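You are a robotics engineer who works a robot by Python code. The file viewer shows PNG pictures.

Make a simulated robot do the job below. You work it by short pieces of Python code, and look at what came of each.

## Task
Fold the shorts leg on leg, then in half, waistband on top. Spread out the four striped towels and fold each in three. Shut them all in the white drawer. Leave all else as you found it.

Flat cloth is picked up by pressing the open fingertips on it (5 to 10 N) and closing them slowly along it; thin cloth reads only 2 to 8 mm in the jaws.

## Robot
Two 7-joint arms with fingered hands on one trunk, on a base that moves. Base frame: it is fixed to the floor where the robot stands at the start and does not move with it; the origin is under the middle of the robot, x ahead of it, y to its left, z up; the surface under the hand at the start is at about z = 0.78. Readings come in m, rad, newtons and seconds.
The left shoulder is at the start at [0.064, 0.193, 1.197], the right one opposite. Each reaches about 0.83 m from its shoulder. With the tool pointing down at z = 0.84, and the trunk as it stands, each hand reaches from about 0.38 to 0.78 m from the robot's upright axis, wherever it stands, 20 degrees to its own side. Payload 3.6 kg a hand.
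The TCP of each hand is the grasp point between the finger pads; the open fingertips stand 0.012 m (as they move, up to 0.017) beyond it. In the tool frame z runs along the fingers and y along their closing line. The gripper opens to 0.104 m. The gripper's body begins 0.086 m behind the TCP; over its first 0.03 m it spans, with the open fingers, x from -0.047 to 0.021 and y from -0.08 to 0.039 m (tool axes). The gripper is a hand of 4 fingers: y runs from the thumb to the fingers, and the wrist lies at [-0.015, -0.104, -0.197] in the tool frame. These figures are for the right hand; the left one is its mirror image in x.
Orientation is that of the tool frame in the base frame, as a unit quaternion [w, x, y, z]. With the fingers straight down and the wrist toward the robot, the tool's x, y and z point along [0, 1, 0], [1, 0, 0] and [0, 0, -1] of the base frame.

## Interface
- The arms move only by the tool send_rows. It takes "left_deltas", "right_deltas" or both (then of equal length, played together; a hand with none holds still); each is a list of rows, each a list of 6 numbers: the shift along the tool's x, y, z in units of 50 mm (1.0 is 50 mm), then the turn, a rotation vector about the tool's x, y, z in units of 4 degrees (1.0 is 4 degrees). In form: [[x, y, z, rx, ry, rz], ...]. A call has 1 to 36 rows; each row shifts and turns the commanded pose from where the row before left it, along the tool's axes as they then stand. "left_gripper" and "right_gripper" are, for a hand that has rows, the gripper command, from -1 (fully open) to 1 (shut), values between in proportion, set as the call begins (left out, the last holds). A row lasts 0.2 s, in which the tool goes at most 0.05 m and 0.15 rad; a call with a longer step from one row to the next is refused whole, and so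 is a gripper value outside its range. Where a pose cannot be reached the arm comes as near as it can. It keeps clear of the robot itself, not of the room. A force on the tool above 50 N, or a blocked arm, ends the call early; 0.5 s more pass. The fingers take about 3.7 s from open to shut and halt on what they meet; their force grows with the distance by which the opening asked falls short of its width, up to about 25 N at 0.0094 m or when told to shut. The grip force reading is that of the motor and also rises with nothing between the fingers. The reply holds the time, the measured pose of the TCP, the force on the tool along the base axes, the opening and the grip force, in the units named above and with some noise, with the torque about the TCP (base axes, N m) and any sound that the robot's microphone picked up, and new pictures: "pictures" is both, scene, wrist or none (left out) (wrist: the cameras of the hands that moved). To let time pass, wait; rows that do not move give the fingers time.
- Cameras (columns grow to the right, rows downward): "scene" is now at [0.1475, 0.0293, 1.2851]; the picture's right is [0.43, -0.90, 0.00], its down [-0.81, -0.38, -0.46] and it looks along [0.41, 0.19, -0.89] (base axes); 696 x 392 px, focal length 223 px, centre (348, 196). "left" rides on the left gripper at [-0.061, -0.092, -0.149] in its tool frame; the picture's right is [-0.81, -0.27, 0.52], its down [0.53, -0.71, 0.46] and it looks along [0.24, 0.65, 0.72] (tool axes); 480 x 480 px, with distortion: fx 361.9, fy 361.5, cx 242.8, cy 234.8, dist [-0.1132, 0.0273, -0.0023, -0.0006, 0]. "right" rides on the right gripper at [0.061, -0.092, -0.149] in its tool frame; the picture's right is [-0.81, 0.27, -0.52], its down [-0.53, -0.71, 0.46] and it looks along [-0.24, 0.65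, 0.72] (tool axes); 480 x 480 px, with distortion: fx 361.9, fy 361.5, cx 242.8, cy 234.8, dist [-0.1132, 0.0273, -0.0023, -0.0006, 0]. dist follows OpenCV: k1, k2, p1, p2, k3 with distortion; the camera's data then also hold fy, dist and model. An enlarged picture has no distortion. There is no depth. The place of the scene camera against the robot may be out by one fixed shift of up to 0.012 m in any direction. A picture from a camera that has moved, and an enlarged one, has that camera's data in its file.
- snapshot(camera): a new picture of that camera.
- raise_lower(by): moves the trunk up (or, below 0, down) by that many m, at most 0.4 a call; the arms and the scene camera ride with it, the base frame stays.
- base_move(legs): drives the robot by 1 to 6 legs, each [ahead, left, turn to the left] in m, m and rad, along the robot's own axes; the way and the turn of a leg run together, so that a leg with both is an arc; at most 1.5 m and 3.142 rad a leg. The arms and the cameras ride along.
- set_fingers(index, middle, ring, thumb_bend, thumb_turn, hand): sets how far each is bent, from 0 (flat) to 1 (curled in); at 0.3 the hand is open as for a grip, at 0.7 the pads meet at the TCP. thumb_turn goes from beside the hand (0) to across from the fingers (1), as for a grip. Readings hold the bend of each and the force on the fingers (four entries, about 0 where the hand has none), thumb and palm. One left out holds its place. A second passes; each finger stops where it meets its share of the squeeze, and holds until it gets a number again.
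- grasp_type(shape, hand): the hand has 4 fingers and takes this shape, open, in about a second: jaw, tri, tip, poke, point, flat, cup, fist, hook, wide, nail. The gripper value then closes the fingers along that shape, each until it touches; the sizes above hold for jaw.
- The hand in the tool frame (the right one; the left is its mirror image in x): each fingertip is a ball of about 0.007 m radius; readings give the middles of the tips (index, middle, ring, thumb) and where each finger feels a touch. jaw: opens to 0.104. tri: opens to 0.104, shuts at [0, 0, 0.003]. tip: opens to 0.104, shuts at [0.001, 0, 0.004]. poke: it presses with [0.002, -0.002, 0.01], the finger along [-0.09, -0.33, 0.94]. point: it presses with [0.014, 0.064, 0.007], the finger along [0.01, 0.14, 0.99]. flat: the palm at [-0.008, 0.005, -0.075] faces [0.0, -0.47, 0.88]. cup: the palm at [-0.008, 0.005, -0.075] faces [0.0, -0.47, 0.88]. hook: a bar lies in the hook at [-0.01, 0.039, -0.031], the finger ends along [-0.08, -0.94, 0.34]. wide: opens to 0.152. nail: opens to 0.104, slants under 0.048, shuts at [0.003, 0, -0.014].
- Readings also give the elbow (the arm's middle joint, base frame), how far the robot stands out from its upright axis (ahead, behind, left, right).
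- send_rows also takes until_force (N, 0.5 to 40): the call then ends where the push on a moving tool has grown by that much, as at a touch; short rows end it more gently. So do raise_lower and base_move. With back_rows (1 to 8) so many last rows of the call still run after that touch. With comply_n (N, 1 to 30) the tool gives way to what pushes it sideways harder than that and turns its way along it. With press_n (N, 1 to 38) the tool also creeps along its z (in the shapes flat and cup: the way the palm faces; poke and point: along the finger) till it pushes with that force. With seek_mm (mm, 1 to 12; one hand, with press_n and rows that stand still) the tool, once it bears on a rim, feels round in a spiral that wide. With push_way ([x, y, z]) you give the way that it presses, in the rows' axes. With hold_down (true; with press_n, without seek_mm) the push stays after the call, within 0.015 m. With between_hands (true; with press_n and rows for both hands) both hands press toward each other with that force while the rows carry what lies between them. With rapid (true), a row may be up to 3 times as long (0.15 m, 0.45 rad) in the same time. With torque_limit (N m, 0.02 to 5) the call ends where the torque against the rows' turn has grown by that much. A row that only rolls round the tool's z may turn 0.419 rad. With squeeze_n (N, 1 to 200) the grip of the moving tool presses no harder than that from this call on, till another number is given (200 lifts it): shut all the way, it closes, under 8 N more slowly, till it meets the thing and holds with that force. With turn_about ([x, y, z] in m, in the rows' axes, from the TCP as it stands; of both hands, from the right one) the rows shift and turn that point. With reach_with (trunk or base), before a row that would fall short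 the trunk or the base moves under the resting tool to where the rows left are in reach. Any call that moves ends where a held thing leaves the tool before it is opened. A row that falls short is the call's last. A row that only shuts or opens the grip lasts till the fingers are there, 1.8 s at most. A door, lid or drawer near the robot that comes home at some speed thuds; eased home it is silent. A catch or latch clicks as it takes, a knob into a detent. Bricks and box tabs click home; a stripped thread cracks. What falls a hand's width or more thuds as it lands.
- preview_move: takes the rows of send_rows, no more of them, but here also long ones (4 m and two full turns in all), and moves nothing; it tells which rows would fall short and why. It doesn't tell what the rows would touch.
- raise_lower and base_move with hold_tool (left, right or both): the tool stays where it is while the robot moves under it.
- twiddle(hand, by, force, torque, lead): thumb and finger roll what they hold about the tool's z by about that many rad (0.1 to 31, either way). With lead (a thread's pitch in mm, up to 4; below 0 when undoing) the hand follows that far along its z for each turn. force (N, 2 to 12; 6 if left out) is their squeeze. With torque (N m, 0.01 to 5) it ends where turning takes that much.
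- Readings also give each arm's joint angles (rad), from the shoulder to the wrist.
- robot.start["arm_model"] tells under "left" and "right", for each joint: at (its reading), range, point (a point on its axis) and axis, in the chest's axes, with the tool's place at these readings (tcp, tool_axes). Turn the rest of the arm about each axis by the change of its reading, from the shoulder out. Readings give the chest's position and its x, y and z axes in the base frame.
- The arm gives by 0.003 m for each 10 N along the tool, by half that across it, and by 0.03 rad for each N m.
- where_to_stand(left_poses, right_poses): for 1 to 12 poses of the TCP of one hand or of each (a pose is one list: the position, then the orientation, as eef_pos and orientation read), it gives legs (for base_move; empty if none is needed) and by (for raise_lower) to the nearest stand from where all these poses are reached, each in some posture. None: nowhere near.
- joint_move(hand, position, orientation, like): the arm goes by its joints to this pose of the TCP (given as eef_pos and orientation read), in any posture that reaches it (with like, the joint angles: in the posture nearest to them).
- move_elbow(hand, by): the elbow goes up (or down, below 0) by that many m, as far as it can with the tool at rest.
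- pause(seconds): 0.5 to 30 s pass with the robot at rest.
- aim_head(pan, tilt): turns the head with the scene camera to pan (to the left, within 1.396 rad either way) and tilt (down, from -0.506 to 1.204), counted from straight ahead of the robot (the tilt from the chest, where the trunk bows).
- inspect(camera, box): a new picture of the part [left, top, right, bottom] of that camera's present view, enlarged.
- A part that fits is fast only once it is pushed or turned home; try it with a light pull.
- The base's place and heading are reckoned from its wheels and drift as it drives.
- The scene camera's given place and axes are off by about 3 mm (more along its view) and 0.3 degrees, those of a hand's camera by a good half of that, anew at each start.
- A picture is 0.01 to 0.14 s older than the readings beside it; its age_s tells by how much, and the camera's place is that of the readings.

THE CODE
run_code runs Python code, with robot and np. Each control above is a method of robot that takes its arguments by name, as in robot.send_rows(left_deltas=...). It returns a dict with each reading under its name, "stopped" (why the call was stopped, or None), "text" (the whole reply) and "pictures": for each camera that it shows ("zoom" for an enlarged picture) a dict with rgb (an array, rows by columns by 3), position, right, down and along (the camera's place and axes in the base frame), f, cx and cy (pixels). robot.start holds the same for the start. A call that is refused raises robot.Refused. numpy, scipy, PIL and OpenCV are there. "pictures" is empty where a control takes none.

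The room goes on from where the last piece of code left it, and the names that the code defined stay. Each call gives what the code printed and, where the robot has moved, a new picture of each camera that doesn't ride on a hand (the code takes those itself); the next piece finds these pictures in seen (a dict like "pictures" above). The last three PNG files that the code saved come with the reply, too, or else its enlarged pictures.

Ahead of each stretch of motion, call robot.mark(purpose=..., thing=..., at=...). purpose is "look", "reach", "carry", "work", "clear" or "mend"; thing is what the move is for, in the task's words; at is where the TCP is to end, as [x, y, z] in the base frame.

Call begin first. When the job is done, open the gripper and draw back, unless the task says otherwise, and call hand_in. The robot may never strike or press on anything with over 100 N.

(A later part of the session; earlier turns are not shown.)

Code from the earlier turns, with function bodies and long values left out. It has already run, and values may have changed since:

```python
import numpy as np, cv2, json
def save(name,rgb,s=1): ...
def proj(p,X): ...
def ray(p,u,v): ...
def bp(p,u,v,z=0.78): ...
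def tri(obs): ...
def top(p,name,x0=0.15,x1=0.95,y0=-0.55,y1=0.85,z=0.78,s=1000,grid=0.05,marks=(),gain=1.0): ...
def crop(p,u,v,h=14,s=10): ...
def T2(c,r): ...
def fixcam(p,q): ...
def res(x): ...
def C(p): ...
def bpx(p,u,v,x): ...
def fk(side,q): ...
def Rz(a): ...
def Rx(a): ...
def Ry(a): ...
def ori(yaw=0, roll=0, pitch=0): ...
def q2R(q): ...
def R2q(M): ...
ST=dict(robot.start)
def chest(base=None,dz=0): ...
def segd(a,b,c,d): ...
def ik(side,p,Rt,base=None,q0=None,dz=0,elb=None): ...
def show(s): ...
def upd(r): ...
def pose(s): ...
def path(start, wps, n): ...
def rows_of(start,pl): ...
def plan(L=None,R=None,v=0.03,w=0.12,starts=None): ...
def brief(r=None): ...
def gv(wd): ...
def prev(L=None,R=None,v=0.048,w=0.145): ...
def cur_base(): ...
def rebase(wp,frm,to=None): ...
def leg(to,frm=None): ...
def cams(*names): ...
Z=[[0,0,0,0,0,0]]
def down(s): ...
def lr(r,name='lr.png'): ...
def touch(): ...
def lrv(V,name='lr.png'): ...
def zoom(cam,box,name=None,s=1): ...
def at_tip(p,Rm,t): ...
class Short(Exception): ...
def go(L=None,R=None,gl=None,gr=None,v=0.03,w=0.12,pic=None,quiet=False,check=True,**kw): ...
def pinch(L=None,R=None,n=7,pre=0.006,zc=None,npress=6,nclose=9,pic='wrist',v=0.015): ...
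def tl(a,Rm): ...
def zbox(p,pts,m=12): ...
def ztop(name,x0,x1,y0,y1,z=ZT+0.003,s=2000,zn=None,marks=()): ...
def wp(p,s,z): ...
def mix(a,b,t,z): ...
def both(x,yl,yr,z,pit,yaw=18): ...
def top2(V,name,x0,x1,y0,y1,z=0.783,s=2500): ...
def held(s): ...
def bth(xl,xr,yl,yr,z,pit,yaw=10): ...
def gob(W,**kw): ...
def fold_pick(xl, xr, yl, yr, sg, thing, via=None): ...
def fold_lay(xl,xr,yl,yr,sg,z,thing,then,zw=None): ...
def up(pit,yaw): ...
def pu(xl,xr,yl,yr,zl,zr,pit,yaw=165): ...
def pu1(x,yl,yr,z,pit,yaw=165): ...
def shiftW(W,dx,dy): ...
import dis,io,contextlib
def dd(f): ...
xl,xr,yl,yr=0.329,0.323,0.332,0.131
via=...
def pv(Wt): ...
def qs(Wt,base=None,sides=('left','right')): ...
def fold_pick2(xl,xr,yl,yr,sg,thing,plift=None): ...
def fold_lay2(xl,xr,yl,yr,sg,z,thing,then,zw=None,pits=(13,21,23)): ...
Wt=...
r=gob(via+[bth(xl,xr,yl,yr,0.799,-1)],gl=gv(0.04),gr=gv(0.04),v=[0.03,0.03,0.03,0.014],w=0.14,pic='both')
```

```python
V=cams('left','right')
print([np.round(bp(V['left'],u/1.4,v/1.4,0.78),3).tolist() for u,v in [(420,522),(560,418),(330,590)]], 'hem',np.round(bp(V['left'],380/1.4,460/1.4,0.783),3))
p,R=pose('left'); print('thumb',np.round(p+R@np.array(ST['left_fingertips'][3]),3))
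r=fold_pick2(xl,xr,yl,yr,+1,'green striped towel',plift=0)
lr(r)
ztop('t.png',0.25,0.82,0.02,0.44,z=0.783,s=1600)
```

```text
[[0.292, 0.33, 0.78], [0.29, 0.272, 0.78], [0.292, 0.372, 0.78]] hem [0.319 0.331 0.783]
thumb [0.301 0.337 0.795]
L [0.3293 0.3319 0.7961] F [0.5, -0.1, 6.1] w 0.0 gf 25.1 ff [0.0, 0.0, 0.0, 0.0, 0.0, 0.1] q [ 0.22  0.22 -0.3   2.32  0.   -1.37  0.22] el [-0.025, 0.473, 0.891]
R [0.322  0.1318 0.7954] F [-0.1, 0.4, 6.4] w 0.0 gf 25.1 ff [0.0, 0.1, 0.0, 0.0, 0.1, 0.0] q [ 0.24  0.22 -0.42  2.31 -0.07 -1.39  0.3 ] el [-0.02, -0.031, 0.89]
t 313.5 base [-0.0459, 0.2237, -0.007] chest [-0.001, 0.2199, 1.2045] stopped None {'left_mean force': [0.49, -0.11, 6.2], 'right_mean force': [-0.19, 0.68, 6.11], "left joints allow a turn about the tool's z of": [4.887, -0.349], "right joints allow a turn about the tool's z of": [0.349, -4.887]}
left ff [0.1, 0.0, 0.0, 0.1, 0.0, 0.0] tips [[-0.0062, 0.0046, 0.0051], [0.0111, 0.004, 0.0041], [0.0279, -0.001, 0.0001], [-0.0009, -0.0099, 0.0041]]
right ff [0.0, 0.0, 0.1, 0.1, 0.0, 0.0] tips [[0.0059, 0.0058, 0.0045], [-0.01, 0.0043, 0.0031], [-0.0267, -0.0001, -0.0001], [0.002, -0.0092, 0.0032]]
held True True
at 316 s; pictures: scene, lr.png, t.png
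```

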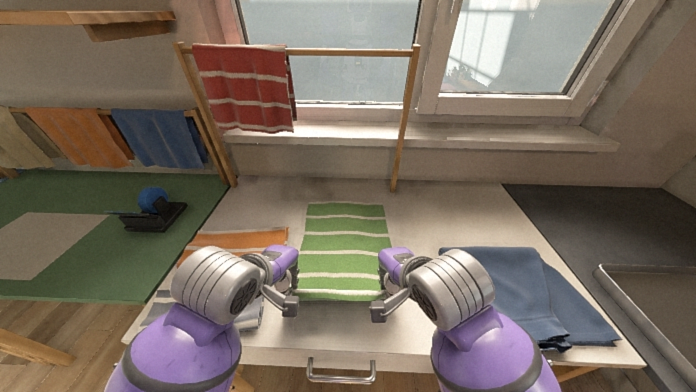

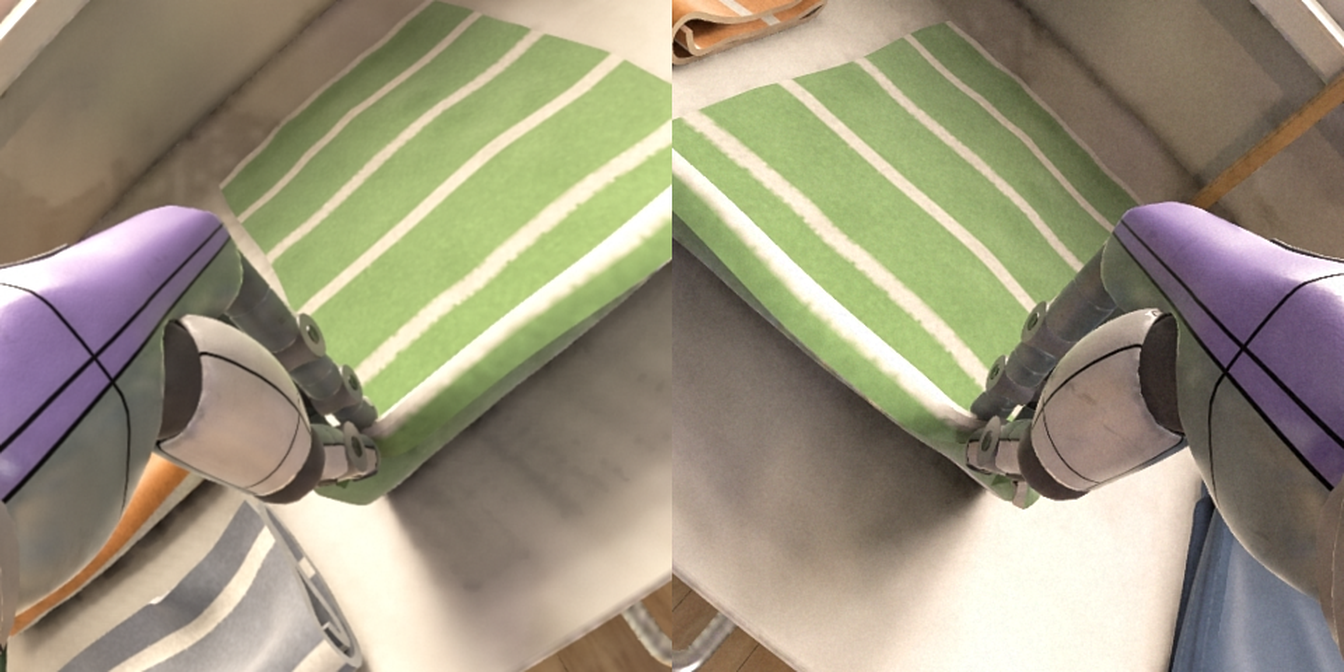

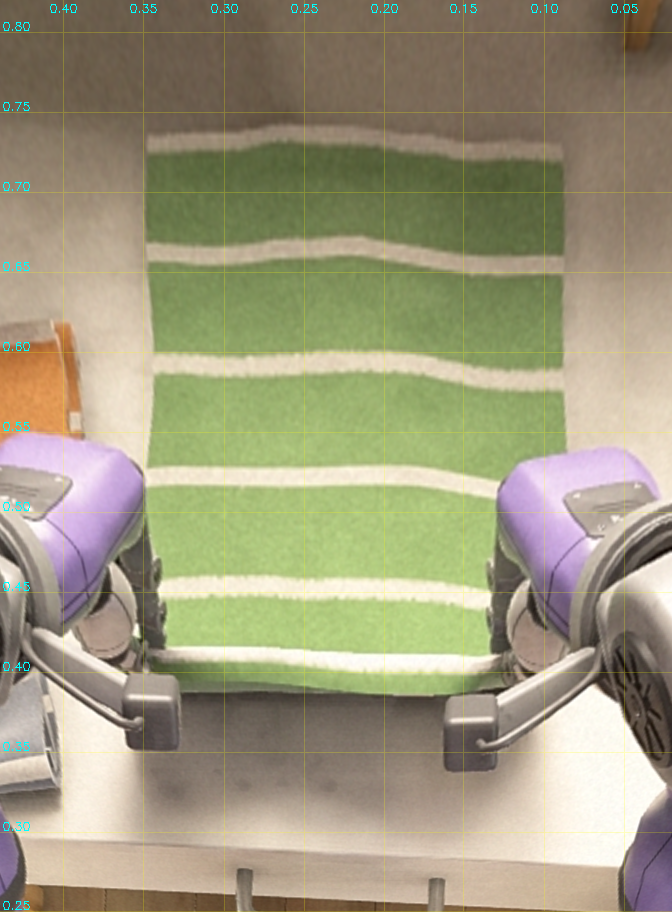

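```python
r=fold_lay2(0.553,0.545,0.317,0.116,+1,0.808,'green striped towel',bth(0.645,0.637,0.32,0.114,0.845,-3),pits=(5,19,23))
lr(r)
ztop('t.png',0.35,0.82,0.02,0.44,z=0.785,s=1600)
```

```text
L [0.6454 0.3207 0.8445] F [0.2, 0.5, 0.2] w 0.0396 gf 0.0 ff [0.0, 0.1, 0.1, 0.0, 0.0, 0.0] q [ 1.29  0.19 -0.58  1.09  0.37 -1.08  0.26] el [0.265, 0.455, 1.006]
R [0.6368 0.1134 0.8439] F [0.1, -0.1, 0.2] w 0.0396 gf 0.1 ff [0.0, 0.1, 0.1, 0.0, 0.1, 0.0] q [ 1.25  0.18 -0.52  1.14  0.34 -1.11  0.23] el [0.256, -0.015, 0.997]
t 321.5 base [-0.046, 0.2237, -0.007] chest [-0.0002, 0.2199, 1.2038] stopped None {"left joints allow a turn about the tool's z of": [0.873, -1.222], "right joints allow a turn about the tool's z of": [1.222, -0.873]}
at 321 s; pictures: scene, lr.png, t.png
```

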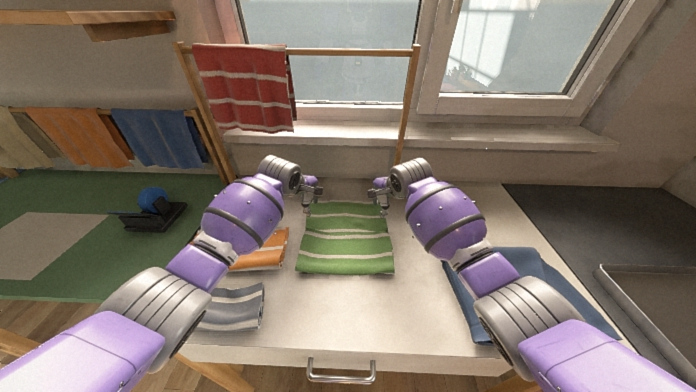

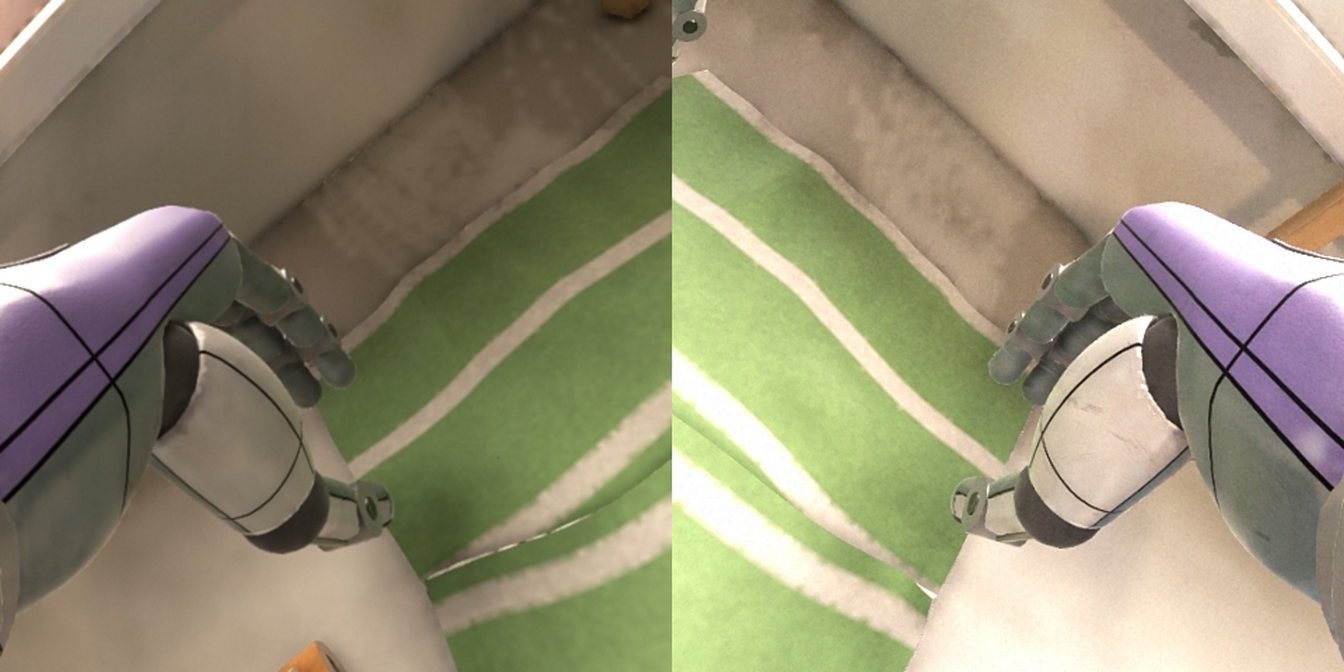

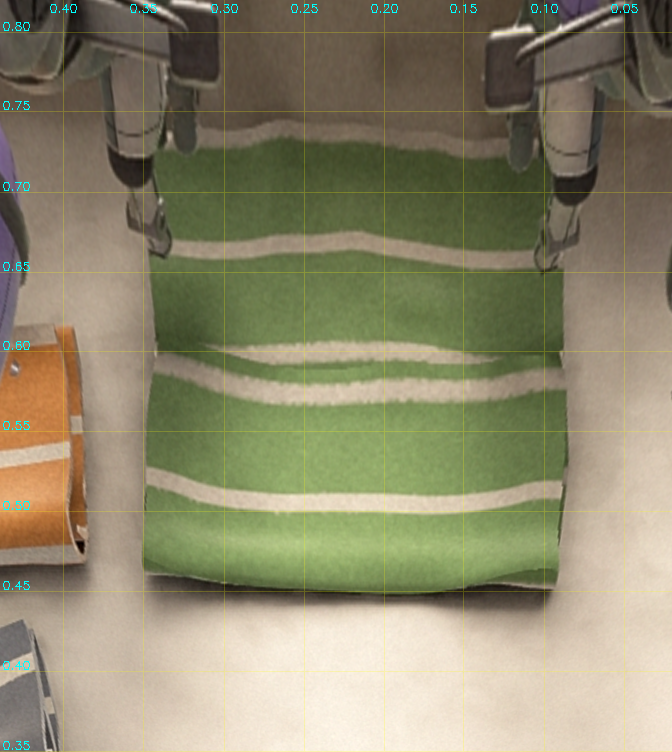

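```python
V=cams('left','right')
print('far L',np.round(bp(V['left'],345/1.4,338/1.4,0.783),3),np.round(bp(V['left'],400/1.4,283/1.4,0.783),3),'side',np.round(bp(V['left'],350/1.4,468/1.4,0.783),3))
print('far R',np.round(bp(V['right'],(1003-672)/1.4,332/1.4,0.783),3),'side',np.round(bp(V['right'],(1010-672)/1.4,465/1.4,0.783),3))
print('hem',np.round(bp(V['left'],427/1.4,579/1.4,0.787),3),np.round(bp(V['left'],660/1.4,468/1.4,0.787),3),np.round(bp(V['right'],(935-672)/1.4,597/1.4,0.787),3))
robot.mark(purpose='reach',thing='green striped towel, far corners',at=[0.72,0.114,0.794])
r=upd(robot.base_move(legs=[leg((0.032,0.222,0))])); brief(r)
V=cams('left','right'); lrv(V)
```

```text
far L [0.742 0.313 0.783] [0.747 0.269 0.783] side [0.671 0.347 0.783]
far R [0.735 0.124 0.783] side [0.666 0.084 0.783]
hem [0.605 0.339 0.787] [0.586 0.244 0.787] [0.592 0.088 0.787]
L [0.7228 0.3229 0.8439] F [0.3, 0.3, 0.4] w 0.0396 gf 0.0 ff [0.0, 0.0, 0.0, 0.0, 0.0, 0.0] q [ 1.29  0.19 -0.58  1.09  0.37 -1.08  0.26] el [0.342, 0.455, 1.0059]
R [0.7157 0.1162 0.844 ] F [0.2, 0.0, 0.4] w 0.0396 gf 0.1 ff [0.0, 0.0, 0.1, 0.1, 0.1, 0.0] q [ 1.25  0.18 -0.52  1.14  0.34 -1.12  0.23] el [0.335, -0.015, 0.997]
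t 322.9 base [0.0313, 0.2203, 0.002] chest [0.0783, 0.2186, 1.2038] stopped None {}
at 323 s; pictures: scene, lr.png
```

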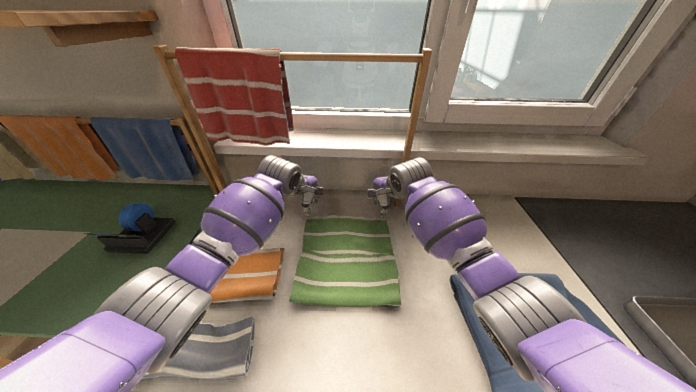

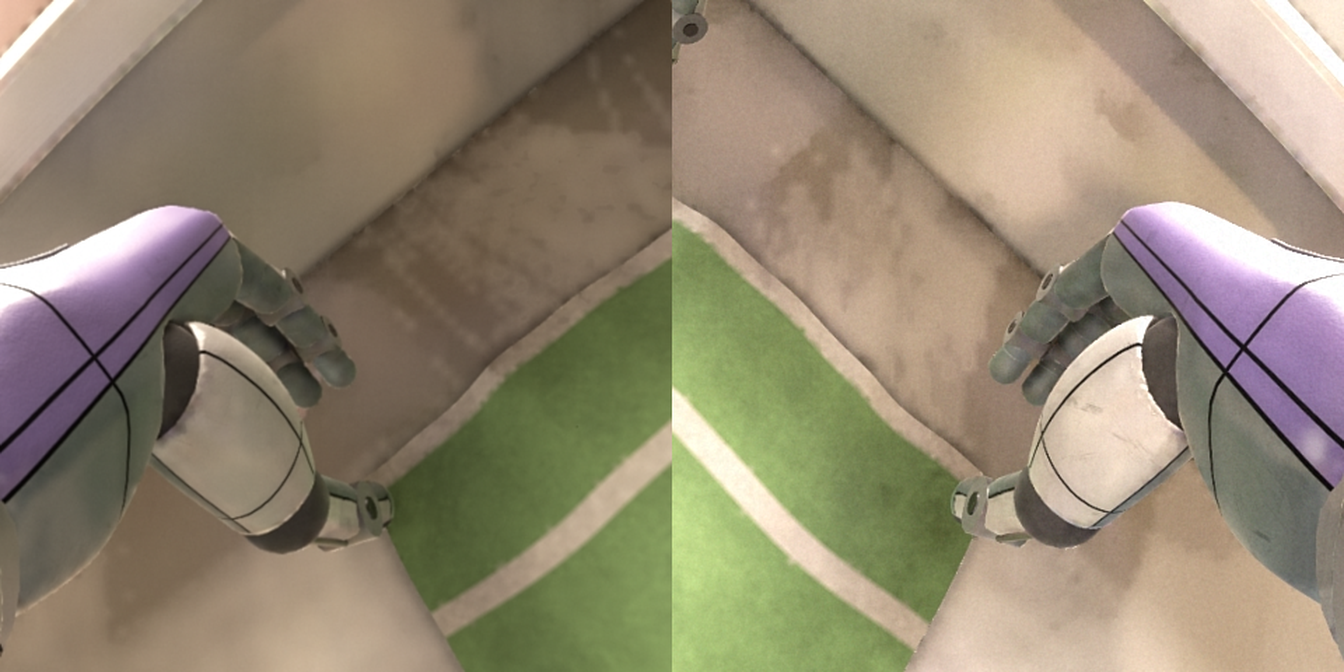

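```python
fl=bp(V['left'],400/1.4,452/1.4,0.783); sl=bp(V['left'],392/1.4,545/1.4,0.783)
fr=bp(V['right'],(965-672)/1.4,455/1.4,0.783); sr=bp(V['right'],(970-672)/1.4,550/1.4,0.783)
print(np.round([fl,sl,fr,sr],3))
xl,xr,yl,yr=fl[0]-0.012,fr[0]-0.012,sl[1]-0.026,sr[1]+0.026
print(xl,xr,yl,yr)
assert 0.72<xl<0.74 and 0.71<xr<0.735 and 0.31<yl<0.33 and 0.10<yr<0.12
r=gob([bth(xl,xr,yl,yr,0.799,1.0)],v=0.016,quiet=True)
r=fold_pick2(xl,xr,yl,yr,-1,'green striped towel')
lr(r)
ztop('t.png',0.35,0.82,0.02,0.44,z=0.785,s=1600)
```

```text
[[0.738 0.324 0.783]
 [0.704 0.348 0.783]
 [0.734 0.109 0.783]
 [0.698 0.085 0.783]]
0.7258236997608236 0.7216629916538898 0.32215449874328955 0.11120936077424397
L [0.7259 0.3215 0.7926] F [0.7, 0.2, 5.0] w 0.0 gf 25.6 ff [0.0, 0.1, 0.0, 0.1, 0.0, 0.0] q [ 1.33  0.12 -0.58  0.82  0.4  -0.95  0.18] el [0.351, 0.432, 1.015]
R [0.7216 0.1118 0.7943] F [-0.7, -0.8, 6.5] w 0.0 gf 24.7 ff [0.0, 0.0, 0.0, 0.0, 0.1, 0.1] q [ 1.3   0.12 -0.52  0.87  0.37 -0.99  0.16] el [0.346, 0.004, 1.008]
t 328.6 base [0.0317, 0.2203, 0.002] chest [0.077, 0.2185, 1.2039] stopped None {'left_mean force': [0.25, 0.27, 5.02], 'right_mean force': [-0.65, -0.57, 6.03], "left joints allow a turn about the tool's z of": [0.524, -0.873], "right joints allow a turn about the tool's z of": [0.873, -0.524]}
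L [0.7046 0.3229 0.8326] F [0.2, 0.0, 0.3] w 0.0 gf 25.4 ff [0.1, 0.0, 0.0, 0.0, 0.0, 0.0] q [ 1.23  0.21 -0.57  1.17  0.36 -1.11  0.27] el [0.33, 0.461, 0.993]
R [0.7007 0.1102 0.832 ] F [0.1, 0.0, -0.1] w 0.0 gf 25.0 ff [0.1, 0.0, 0.0, 0.1, 0.0, 0.0] q [ 1.2   0.2  -0.51  1.2   0.32 -1.14  0.25] el [0.325, -0.021, 0.986]
t 329.7 base [0.0317, 0.2203, 0.002] chest [0.0775, 0.2185, 1.2038] stopped stopped in row 4 (left hand): the held thing left the tool; the commanded pose is now the measured one {"left joints allow a turn about the tool's z of": [0.873, -1.222], "right joints allow a turn about the tool's z of": [1.396, -1.047], 'stopped in row 4 (left hand)': 'the held thing left the tool; the commanded pose is now the measured one'}
Traceback (most recent call last):
  File "code98", line 8, in <module>
    r=fold_pick2(xl,xr,yl,yr,-1,'green striped towel')
  File "code93", line 16, in fold_pick2
    r=gob([bth(xl+sg*0.008,xr+sg*0.008,yl,yr,0.817,0 if plift is None else min(0,plift)),bth(xl+sg*0.05,xr+sg*0.05,yl,yr,0.865,sg*5 if plift is None else plift)],v=[0.014,0.02],pic='both',quiet=True)
  File "code65", line 5, in gob
    def gob(W,**kw): return go(L=[w_[0] for w_ in W],R=[w_[1] for w_ in W],**kw)
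                            ~~^^^^^^^^^^^^^^^^^^^^^^^^^^^^^^^^^^^^^^^^^^^^^^^^^^
  File "code21", line 18, in go
    if r['stopped'] and 'until_force' not in kw: raise Short(r['stopped'])
                                                 ^^^^^^^^^^^^^^^^^^^^^^^^^
Short: stopped in row 4 (left hand): the held thing left the tool; the commanded pose is now the measured one
at 330 s; pictures: scene
```

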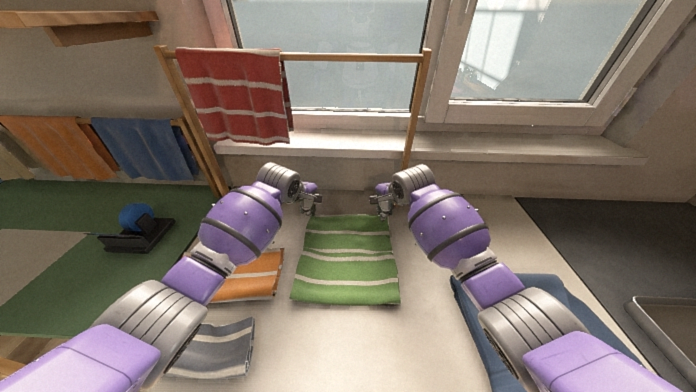

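```python
V=cams('left','right'); lrv(V); touch(); print(held('left'),held('right'))
ztop('t.png',0.35,0.82,0.02,0.44,z=0.785,s=1600)
```

```text
left ff [0.1, 0.0, 0.0, 0.0, 0.0, 0.0] tips [[-0.0059, -0.0034, 0.0013], [0.0125, -0.0029, 0.003], [0.0285, -0.0001, 0.0002], [0.0014, -0.0036, -0.0009]]
right ff [0.1, 0.0, 0.0, 0.1, 0.0, 0.0] tips [[0.0058, 0.0016, 0.0041], [-0.0083, 0.0016, 0.0047], [-0.0266, 0.0001, 0.0006], [0.0011, -0.013, 0.003]]
False True
at 330 s; pictures: lr.png, t.png
```

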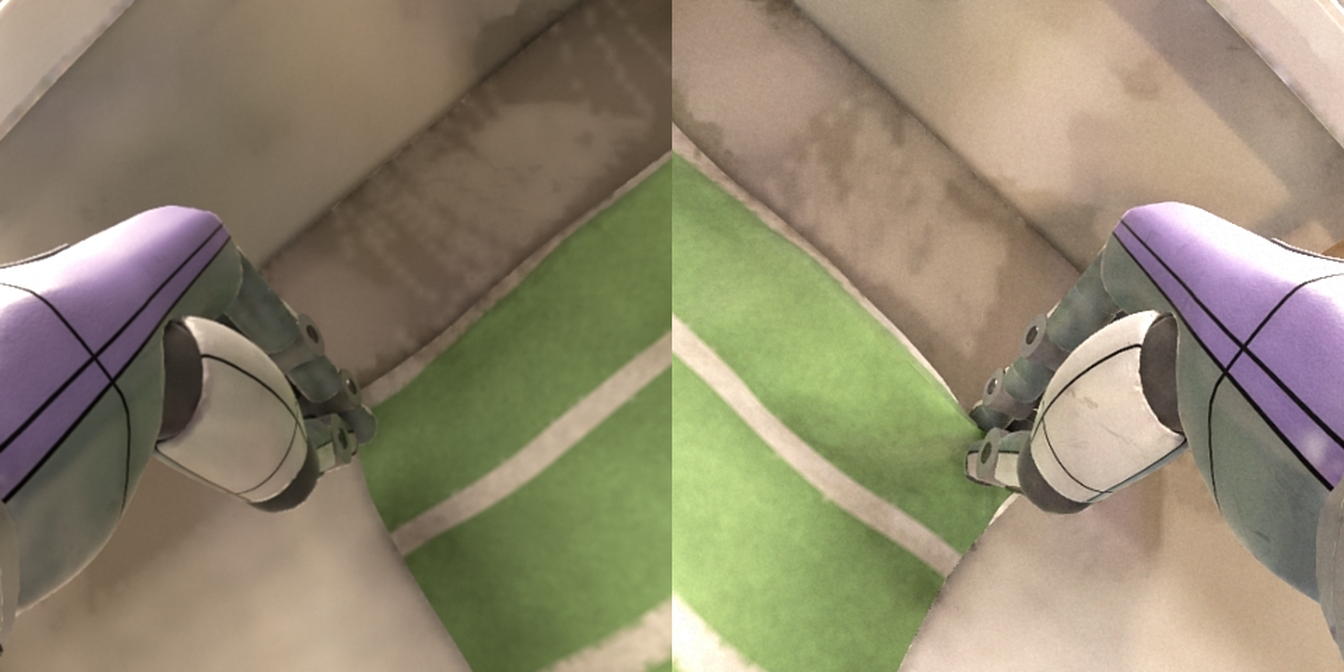

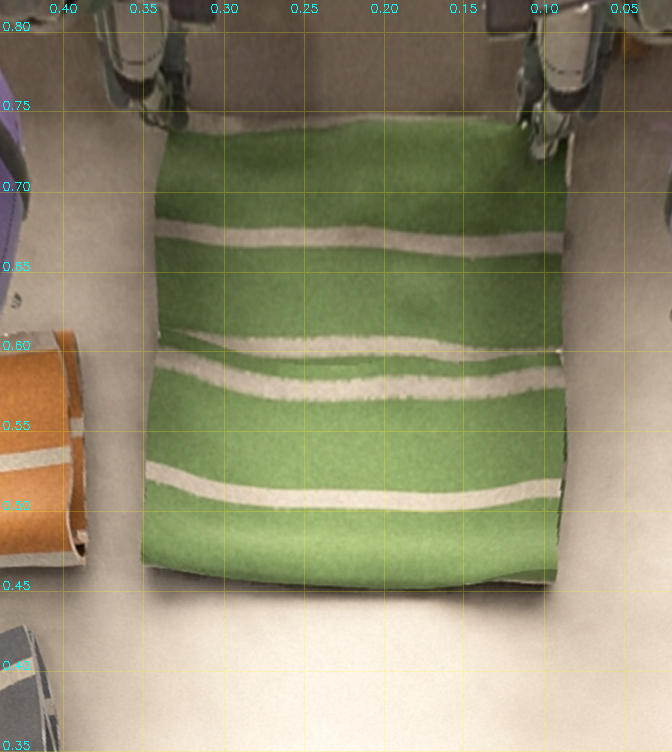

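```python
fl=bp(V['left'],372/1.4,383/1.4,0.783); sl=bp(V['left'],372/1.4,495/1.4,0.783); print(np.round([fl,sl],3))
xl,yl=fl[0]-0.016,sl[1]-0.028
robot.mark(purpose='mend',thing='green striped towel, far left corner',at=[xl,yl,0.794])
RLd=tl(1.0,ori(-10))
r=go(L=[(np.array([xl-0.004,yl,0.826]),RLd)],gl=gv(0.04),v=0.0035,quiet=True)
r=go(L=[(np.array([xl,yl,0.799]),RLd)],v=0.012,pic='wrist')
save('l.png',r['pictures']['left']['rgb'],1.4); touch()
```

```text
[[0.752 0.314 0.783]
 [0.704 0.342 0.783]]
L [0.7354 0.3143 0.799 ] F [0.2, 0.4, 0.4] w 0.04 gf 0.2 ff [0.1, 0.1, 0.0, 0.0, 0.0, 0.0] q [ 1.38  0.08 -0.57  0.73  0.4  -0.94  0.16] el [0.361, 0.42, 1.028]
R [0.7008 0.1102 0.832 ] F [0.2, -0.1, 0.1] w 0.0 gf 24.6 ff [0.0, 0.0, 0.0, 0.0, 0.0, 0.1] q [ 1.2   0.2  -0.51  1.2   0.33 -1.14  0.25] el [0.325, -0.021, 0.986]
t 333.1 base [0.0317, 0.2203, 0.002] chest [0.0781, 0.2185, 1.2038] stopped None {"left joints allow a turn about the tool's z of": [0.349, -0.698]}
left ff [0.1, 0.1, 0.0, 0.0, 0.0, 0.0] tips [[-0.0061, 0.0272, 0.0037], [0.0118, 0.0284, 0.0033], [0.0289, 0.0283, 0.0003], [-0.0002, -0.0288, 0.0035]]
right ff [0.0, 0.0, 0.0, 0.0, 0.0, 0.1] tips [[0.0058, 0.0016, 0.0041], [-0.0083, 0.0016, 0.0047], [-0.0266, 0.0001, 0.0006], [0.0011, -0.013, 0.003]]
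at 333 s; pictures: scene, l.png
```

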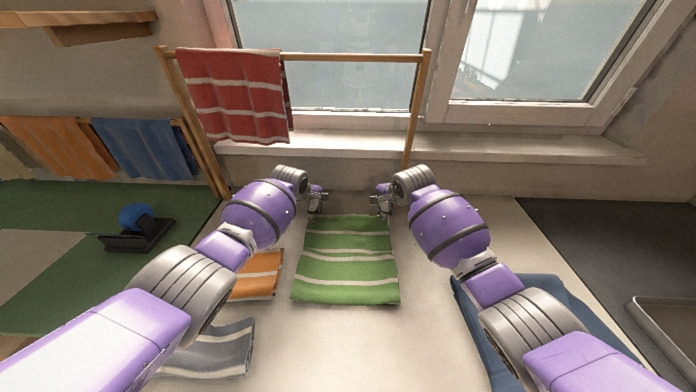

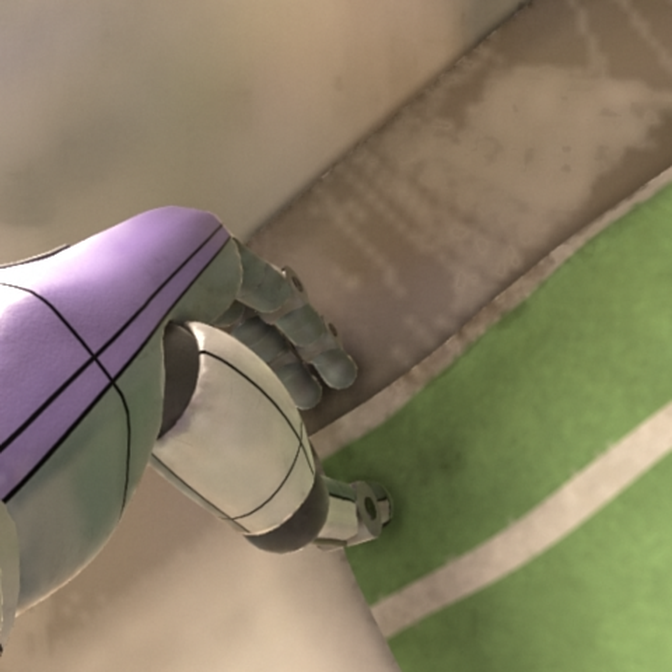

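```python
upd(robot.send_rows(left_deltas=Z*6,press_n=7)); touch()
r=upd(robot.send_rows(left_deltas=Z*7,left_gripper=1,press_n=7)); brief(r); touch()
r=go(L=[(np.array([xl-0.008,yl,0.815]),tl(0,ori(-10))),(np.array([0.712,yl,0.832]),tl(-2,ori(-10)))],v=0.012,pic='both')
touch(); print(held('left'),held('right'))
V=cams('left','right'); lrv(V)
ztop('t.png',0.35,0.82,0.02,0.44,z=0.785,s=1600)
```

```text
left ff [0.0, 0.1, 0.0, 0.1, 0.1, 0.1] tips [[-0.0061, 0.0272, 0.0037], [0.0118, 0.0284, 0.0033], [0.0289, 0.0283, 0.0003], [-0.0002, -0.0288, 0.0035]]
right ff [0.0, 0.1, 0.0, 0.0, 0.1, 0.0] tips [[0.0058, 0.0016, 0.0041], [-0.0083, 0.0016, 0.0047], [-0.0266, 0.0001, 0.0006], [0.0011, -0.013, 0.003]]
L [0.7353 0.314  0.7937] F [-1.9, 0.2, 7.2] w 0.0 gf 25.3 ff [0.0, 0.0, 0.0, 0.1, 0.0, 0.0] q [ 1.38  0.07 -0.57  0.71  0.4  -0.91  0.15] el [0.36, 0.419, 1.027]
R [0.7007 0.1102 0.8321] F [0.1, 0.0, 0.0] w 0.0 gf 25.1 ff [0.0, 0.1, 0.0, 0.0, 0.0, 0.0] q [ 1.2   0.2  -0.51  1.2   0.33 -1.14  0.25] el [0.325, -0.02, 0.986]
t 338.1 base [0.0317, 0.2203, 0.002] chest [0.0772, 0.2185, 1.2039] stopped None {'left_mean force': [-1.61, 0.23, 6.72], 'right_mean force': [0.11, 0.02, -0.02], "left joints allow a turn about the tool's z of": [0.349, -0.698]}
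left ff [0.0, 0.0, 0.0, 0.1, 0.0, 0.0] tips [[-0.0059, -0.0011, 0.0032], [0.0121, -0.001, 0.0028], [0.0281, -0.0001, -0.0004], [0.0004, -0.0132, 0.0026]]
right ff [0.0, 0.1, 0.0, 0.0, 0.0, 0.0] tips [[0.0058, 0.0016, 0.0041], [-0.0083, 0.0016, 0.0047], [-0.0266, 0.0001, 0.0006], [0.0011, -0.013, 0.003]]
L [0.7116 0.3143 0.8275] F [0.7, 0.3, 0.2] w 0.0 gf 25.3 ff [0.1, 0.0, 0.0, 0.0, 0.0, 0.0] q [ 1.25  0.17 -0.57  1.1   0.34 -1.09  0.27] el [0.335, 0.449, 0.996]
R [0.7011 0.1102 0.8318] F [-0.1, 0.0, 0.1] w 0.0 gf 24.6 ff [0.1, 0.1, 0.1, 0.0, 0.0, 0.1] q [ 1.2   0.2  -0.51  1.2   0.33 -1.14  0.25] el [0.325, -0.02, 0.986]
t 339.4 base [0.0317, 0.2203, 0.002] chest [0.0779, 0.2186, 1.2038] stopped None {"left joints allow a turn about the tool's z of": [0.873, -1.222]}
  OFF left [-0.0004  0.0004 -0.0045] 0.2
left ff [0.1, 0.0, 0.0, 0.0, 0.0, 0.0] tips [[-0.0055, 0.0003, 0.0031], [0.0116, -0.0023, 0.003], [0.0281, -0.0001, -0.0004], [0.0, -0.0075, 0.0007]]
right ff [0.1, 0.1, 0.1, 0.0, 0.0, 0.1] tips [[0.0058, 0.0016, 0.0041], [-0.0083, 0.0016, 0.0047], [-0.0266, 0.0001, 0.0006], [0.0011, -0.013, 0.003]]
True True
at 341 s; pictures: scene, lr.png, t.png
```

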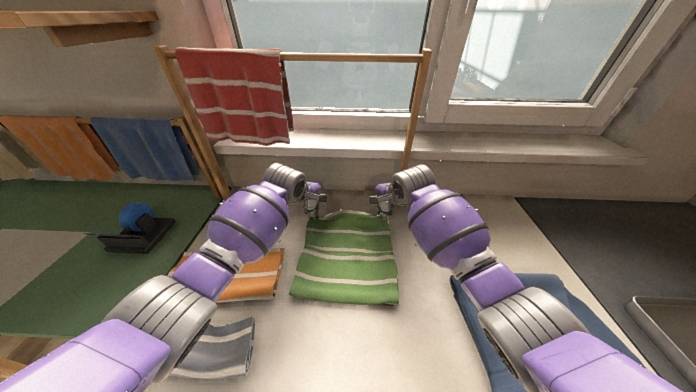

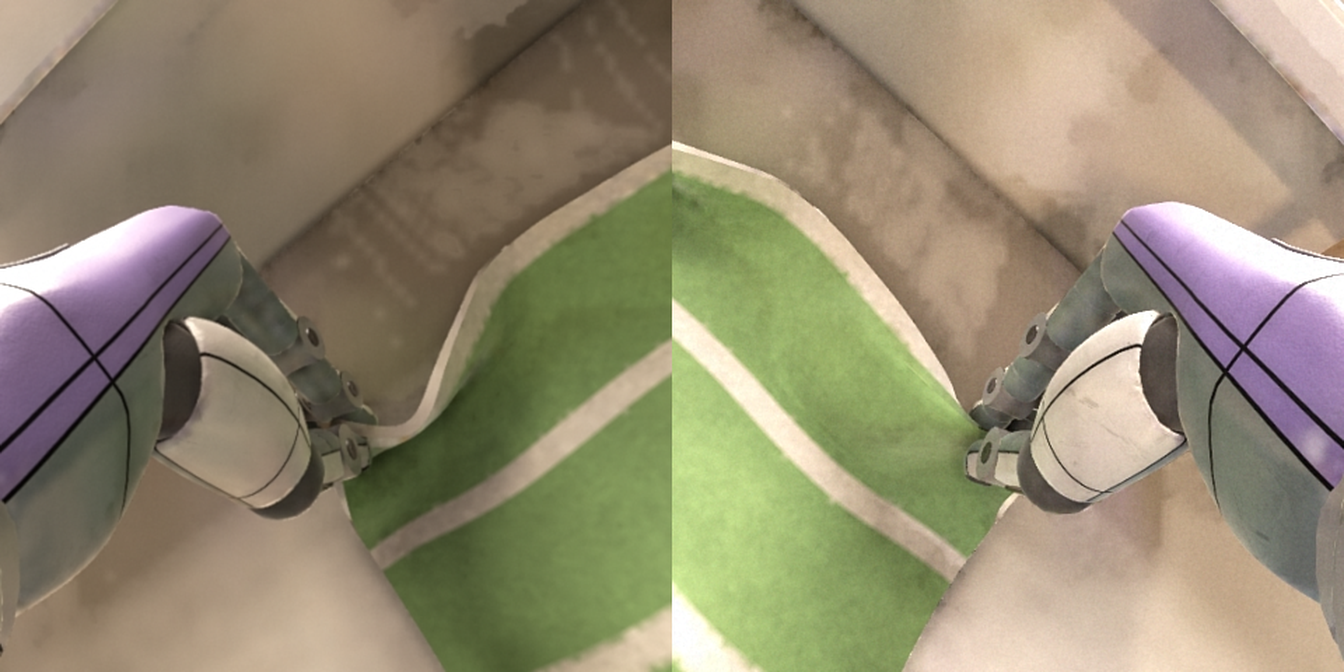

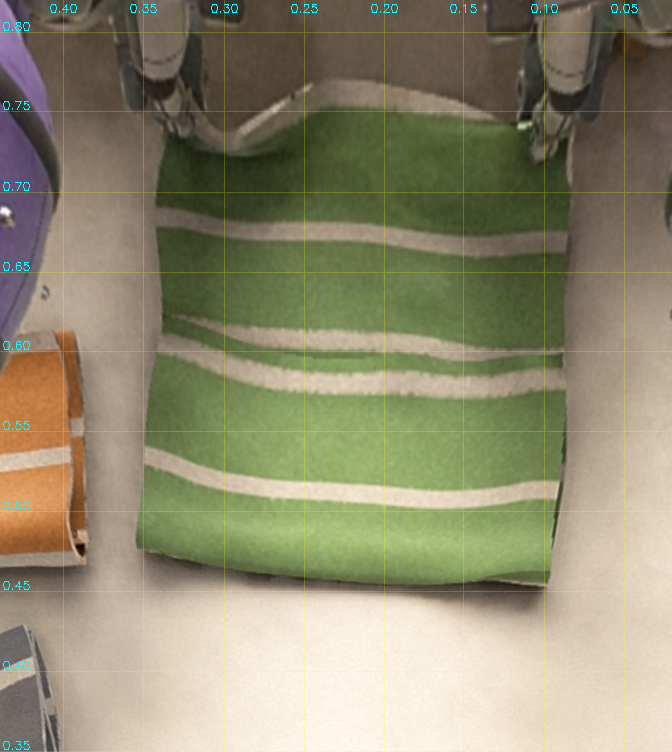

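```python
robot.mark(purpose='work',thing='green striped towel, fold a third',at=[0.496,0.12,0.817])
def endp(xl,xr,yl,yr,zl,zr,a,yaw=90):
    return ((np.array([xl,yl,zl]),Rx(-a)@ori(-yaw)),(np.array([xr,yr,zr]),Rx(a)@ori(yaw)))
w=endp(0.545,0.535,0.33,0.11,0.80,0.80,12.5); print(np.round(w[0][1],2),np.round(w[1][1],2))
then=endp(0.46,0.445,0.35,0.095,0.865,0.865,3,35)
Wt=[bth(0.683,0.67,0.318,0.111,0.866,-5),bth(0.6,0.59,0.32,0.115,0.88,-13),bth(0.514,0.496,0.326,0.12,0.817,-23),bth(0.456,0.438,0.326,0.12,0.815,9),then,w,endp(0.545,0.535,0.33,0.11,0.86,0.86,20)]
pv(Wt); qs(Wt[2:])
```

```text
[[ 1.    0.    0.  ]
 [ 0.   -0.98 -0.22]
 [-0.    0.22 -0.98]] [[-1.    0.    0.  ]
 [ 0.    0.98  0.22]
 [ 0.    0.22 -0.98]]
every row is in reach
l [0.514 0.326 0.817] [ 0.36  0.29 -0.39  2.11 -0.17 -0.94  0.38] err 0.000
l [0.456 0.326 0.815] [ 0.57  0.27 -0.37  2.13  0.2  -1.65  0.33] err 0.000
l [0.46  0.35  0.865] [ 0.57  0.47 -0.21  2.22  0.67 -1.48 -0.04] err 0.000
l [0.545 0.33  0.8  ] [ 1.03  0.43 -0.44  1.26  1.42 -1.45 -1.34] err 0.000
l [0.545 0.33  0.86 ] [ 1.04  0.45 -0.36  1.34  1.54 -1.52 -1.28] err 0.000
r [0.496 0.12  0.817] [ 0.31  0.28 -0.41  2.16 -0.22 -0.95  0.4 ] err 0.000
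r [0.438 0.12  0.815] [ 0.52  0.24 -0.38  2.19  0.15 -1.67  0.33] err 0.000
r [0.445 0.095 0.865] [ 0.52  0.45 -0.21  2.28  0.64 -1.5  -0.03] err 0.000
r [0.535 0.11  0.8  ] [ 0.99  0.44 -0.43  1.32  1.41 -1.45 -1.31] err 0.000
r [0.535 0.11  0.86 ] [ 1.    0.46 -0.34  1.4   1.54 -1.51 -1.25] err 0.000
at 341 s; pictures: scene
```

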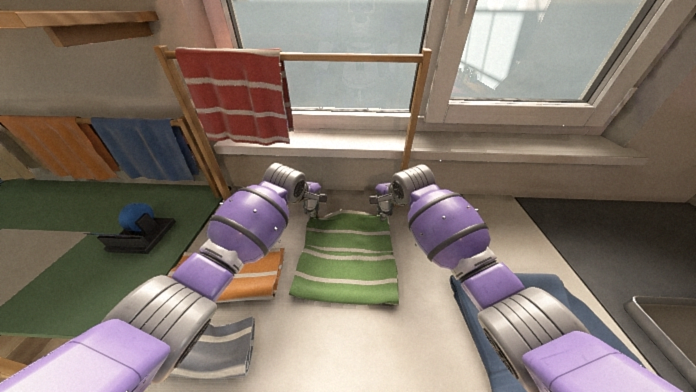

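```python
r=gob([Wt[0]],v=0.018,quiet=True)
r=fold_lay2(0.514,0.496,0.326,0.12,-1,0.817,'green striped towel',then)
lr(r)
ztop('t.png',0.35,0.75,0.02,0.70,z=0.792,s=1500)
```

```text
L [0.4604 0.3505 0.8637] F [0.1, 0.4, 0.1] w 0.042 gf 0.1 ff [0.0, 0.0, 0.0, 0.0, 0.1, 0.0] q [ 0.65  0.71 -0.41  2.22  0.74 -1.3   0.16] el [0.171, 0.605, 0.961]
R [0.4457 0.0951 0.8644] F [0.1, 0.0, 0.1] w 0.0404 gf 0.1 ff [0.0, 0.0, 0.0, 0.0, 0.0, 0.0] q [ 0.6   0.65 -0.36  2.28  0.7  -1.37  0.15] el [0.16, -0.154, 0.947]
t 348.9 base [0.0317, 0.2203, 0.002] chest [0.078, 0.2186, 1.2039] stopped None {"left joints allow a turn about the tool's z of": [3.665, -1.92], "right joints allow a turn about the tool's z of": [1.745, -3.665]}
at 349 s; pictures: scene, lr.png, t.png
```

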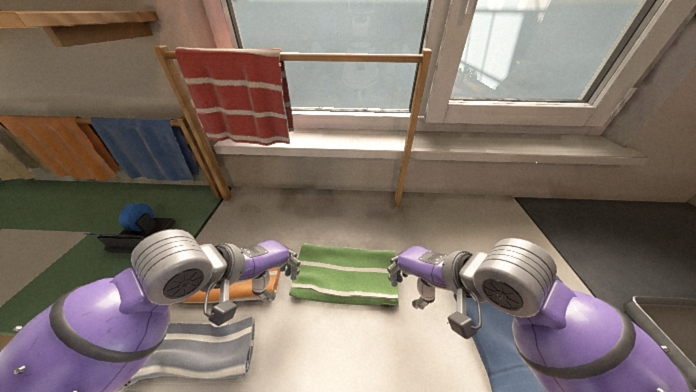

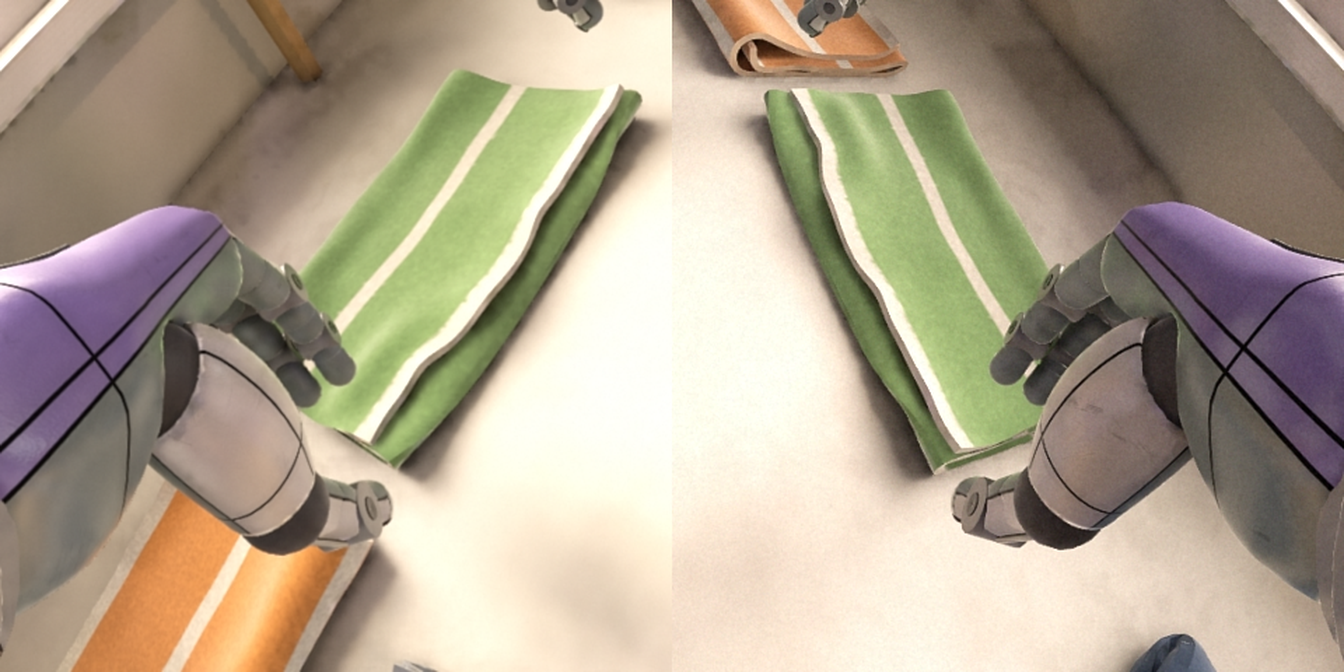

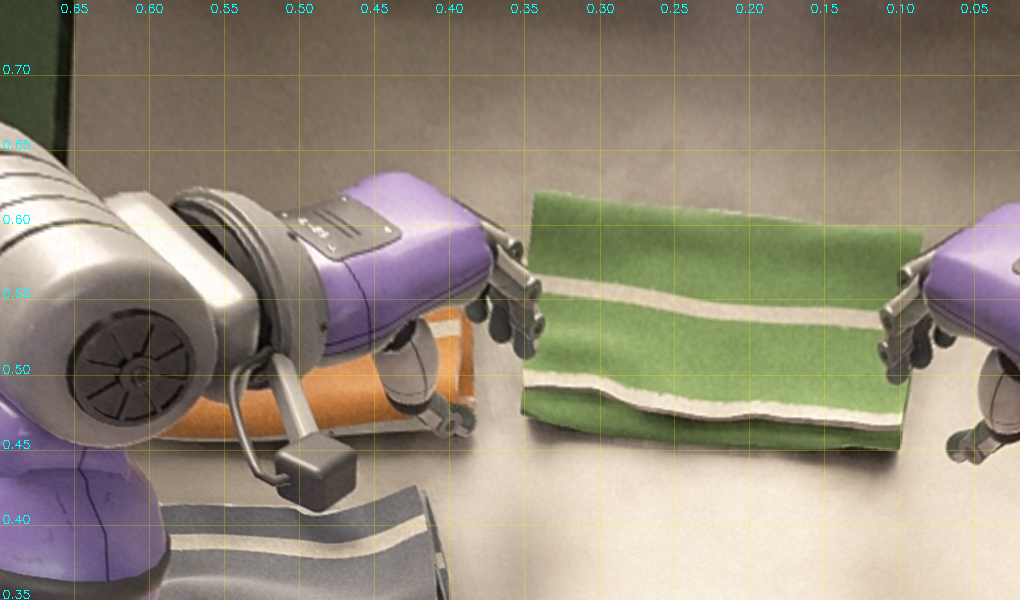

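```python
za=zoom('right',[0,0,180,100],'z1.png')
zb=zoom('right',[160,260,290,360],'z2.png')
V=cams('left','right')
print('green L corners',np.round(bp(V['left'],398/1.4,469/1.4,0.79),3),np.round(bp(V['right'],(765-672)/1.4,94/1.4,0.79),3),np.round(bp(V['right'],(947-672)/1.4,92/1.4,0.797),3))
print('green R corners',np.round(bp(V['right'],(935-672)/1.4,473/1.4,0.79),3),np.round(bp(V['left'],641/1.4,96/1.4,0.79),3),np.round(bp(V['left'],457/1.4,71/1.4,0.797),3))
print('top flap corners',tri([(V['left'],370/1.4,442/1.4),(V['right'],(792-672)/1.4,89/1.4)]),tri([(V['left'],622/1.4,87/1.4),(V['right'],(962-672)/1.4,450/1.4)]))
```

```text
green L corners [0.476 0.35  0.79 ] [0.476 0.358 0.79 ] [0.622 0.355 0.797]
green R corners [0.451 0.099 0.79 ] [0.456 0.091 0.79 ] [0.597 0.07  0.797]
top flap corners (array([0.4874, 0.3465, 0.8038]), [0.0009, 0.0009]) (array([0.4619, 0.1009, 0.8042]), [0.0001, 0.0001])
at 349 s; pictures: z1.png, z2.png
```

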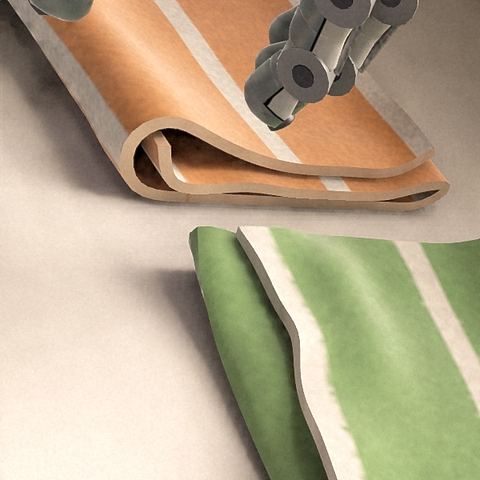

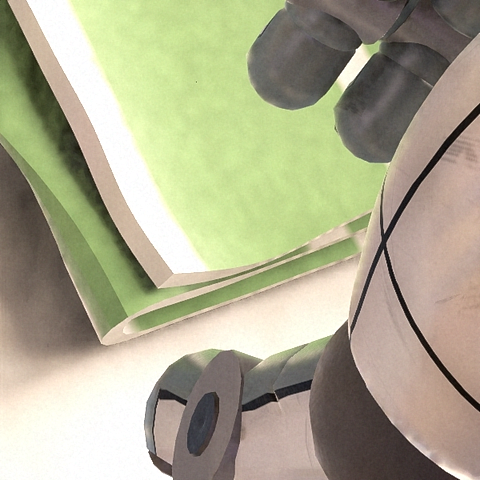

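```python
def ends(pl,pr,zl,zr,a,ar=None):
    pl=np.array(pl,float); pr=np.array(pr,float); d=pl-pr; th=np.degrees(np.arctan2(-d[0],d[1]))
    ar=a if ar is None else ar
    return ((np.array([*pl,zl]),Rz(th)@Rx(-a)@ori(-90)),(np.array([*pr,zr]),Rz(th)@Rx(ar)@ori(90)))
def inset(el,er,dl,dr=None):
    el=np.array(el,float); er=np.array(er,float); u=(el-er)/np.linalg.norm(el-er)
    return el-u*dl, er+u*(dl if dr is None else dr)
EL,ER=(0.546,0.349),(0.522,0.091)
pl,pr=inset(EL,ER,0.015)
robot.mark(purpose='reach',thing='green striped towel, folded, by its ends',at=[pr[0],pr[1],0.80])
r=gob([ends(pl,pr,0.835,0.835,13),ends(pl,pr,0.808,0.808,14)],gl=gv(0.046),gr=gv(0.046),v=[0.025,0.014],w=0.14,pic='both')
lr(r); touch()
```

```text
L [0.5445 0.3338 0.8082] F [0.2, 0.3, 0.1] w 0.046 gf 0.0 ff [0.0, 0.0, 0.0, 0.0, 0.1, 0.0] q [ 1.12  0.48 -0.57  1.18  1.57 -1.46 -1.43] el [0.291, 0.541, 0.987]
R [0.523  0.1057 0.808 ] F [-0.1, -0.1, 0.1] w 0.0452 gf 0.1 ff [0.0, 0.0, 0.0, 0.1, 0.0, 0.1] q [ 0.93  0.55 -0.48  1.46  1.5  -1.31 -1.2 ] el [0.246, -0.125, 0.965]
t 352.0 base [0.0317, 0.2203, 0.002] chest [0.078, 0.2186, 1.2039] stopped None {"left joints allow a turn about the tool's z of": [1.745, -3.316], "right joints allow a turn about the tool's z of": [3.142, -2.094]}
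left ff [0.0, 0.0, 0.0, 0.0, 0.1, 0.0] tips [[-0.0056, 0.0288, 0.0024], [0.0106, 0.0301, 0.0035], [0.0271, 0.0308, -0.0003], [-0.001, -0.0315, 0.0031]]
right ff [0.0, 0.0, 0.0, 0.1, 0.0, 0.1] tips [[0.0064, 0.0299, 0.0039], [-0.0112, 0.0307, 0.0038], [-0.0275, 0.0309, -0.0001], [0.0007, -0.031, 0.0037]]
at 352 s; pictures: scene, lr.png
```

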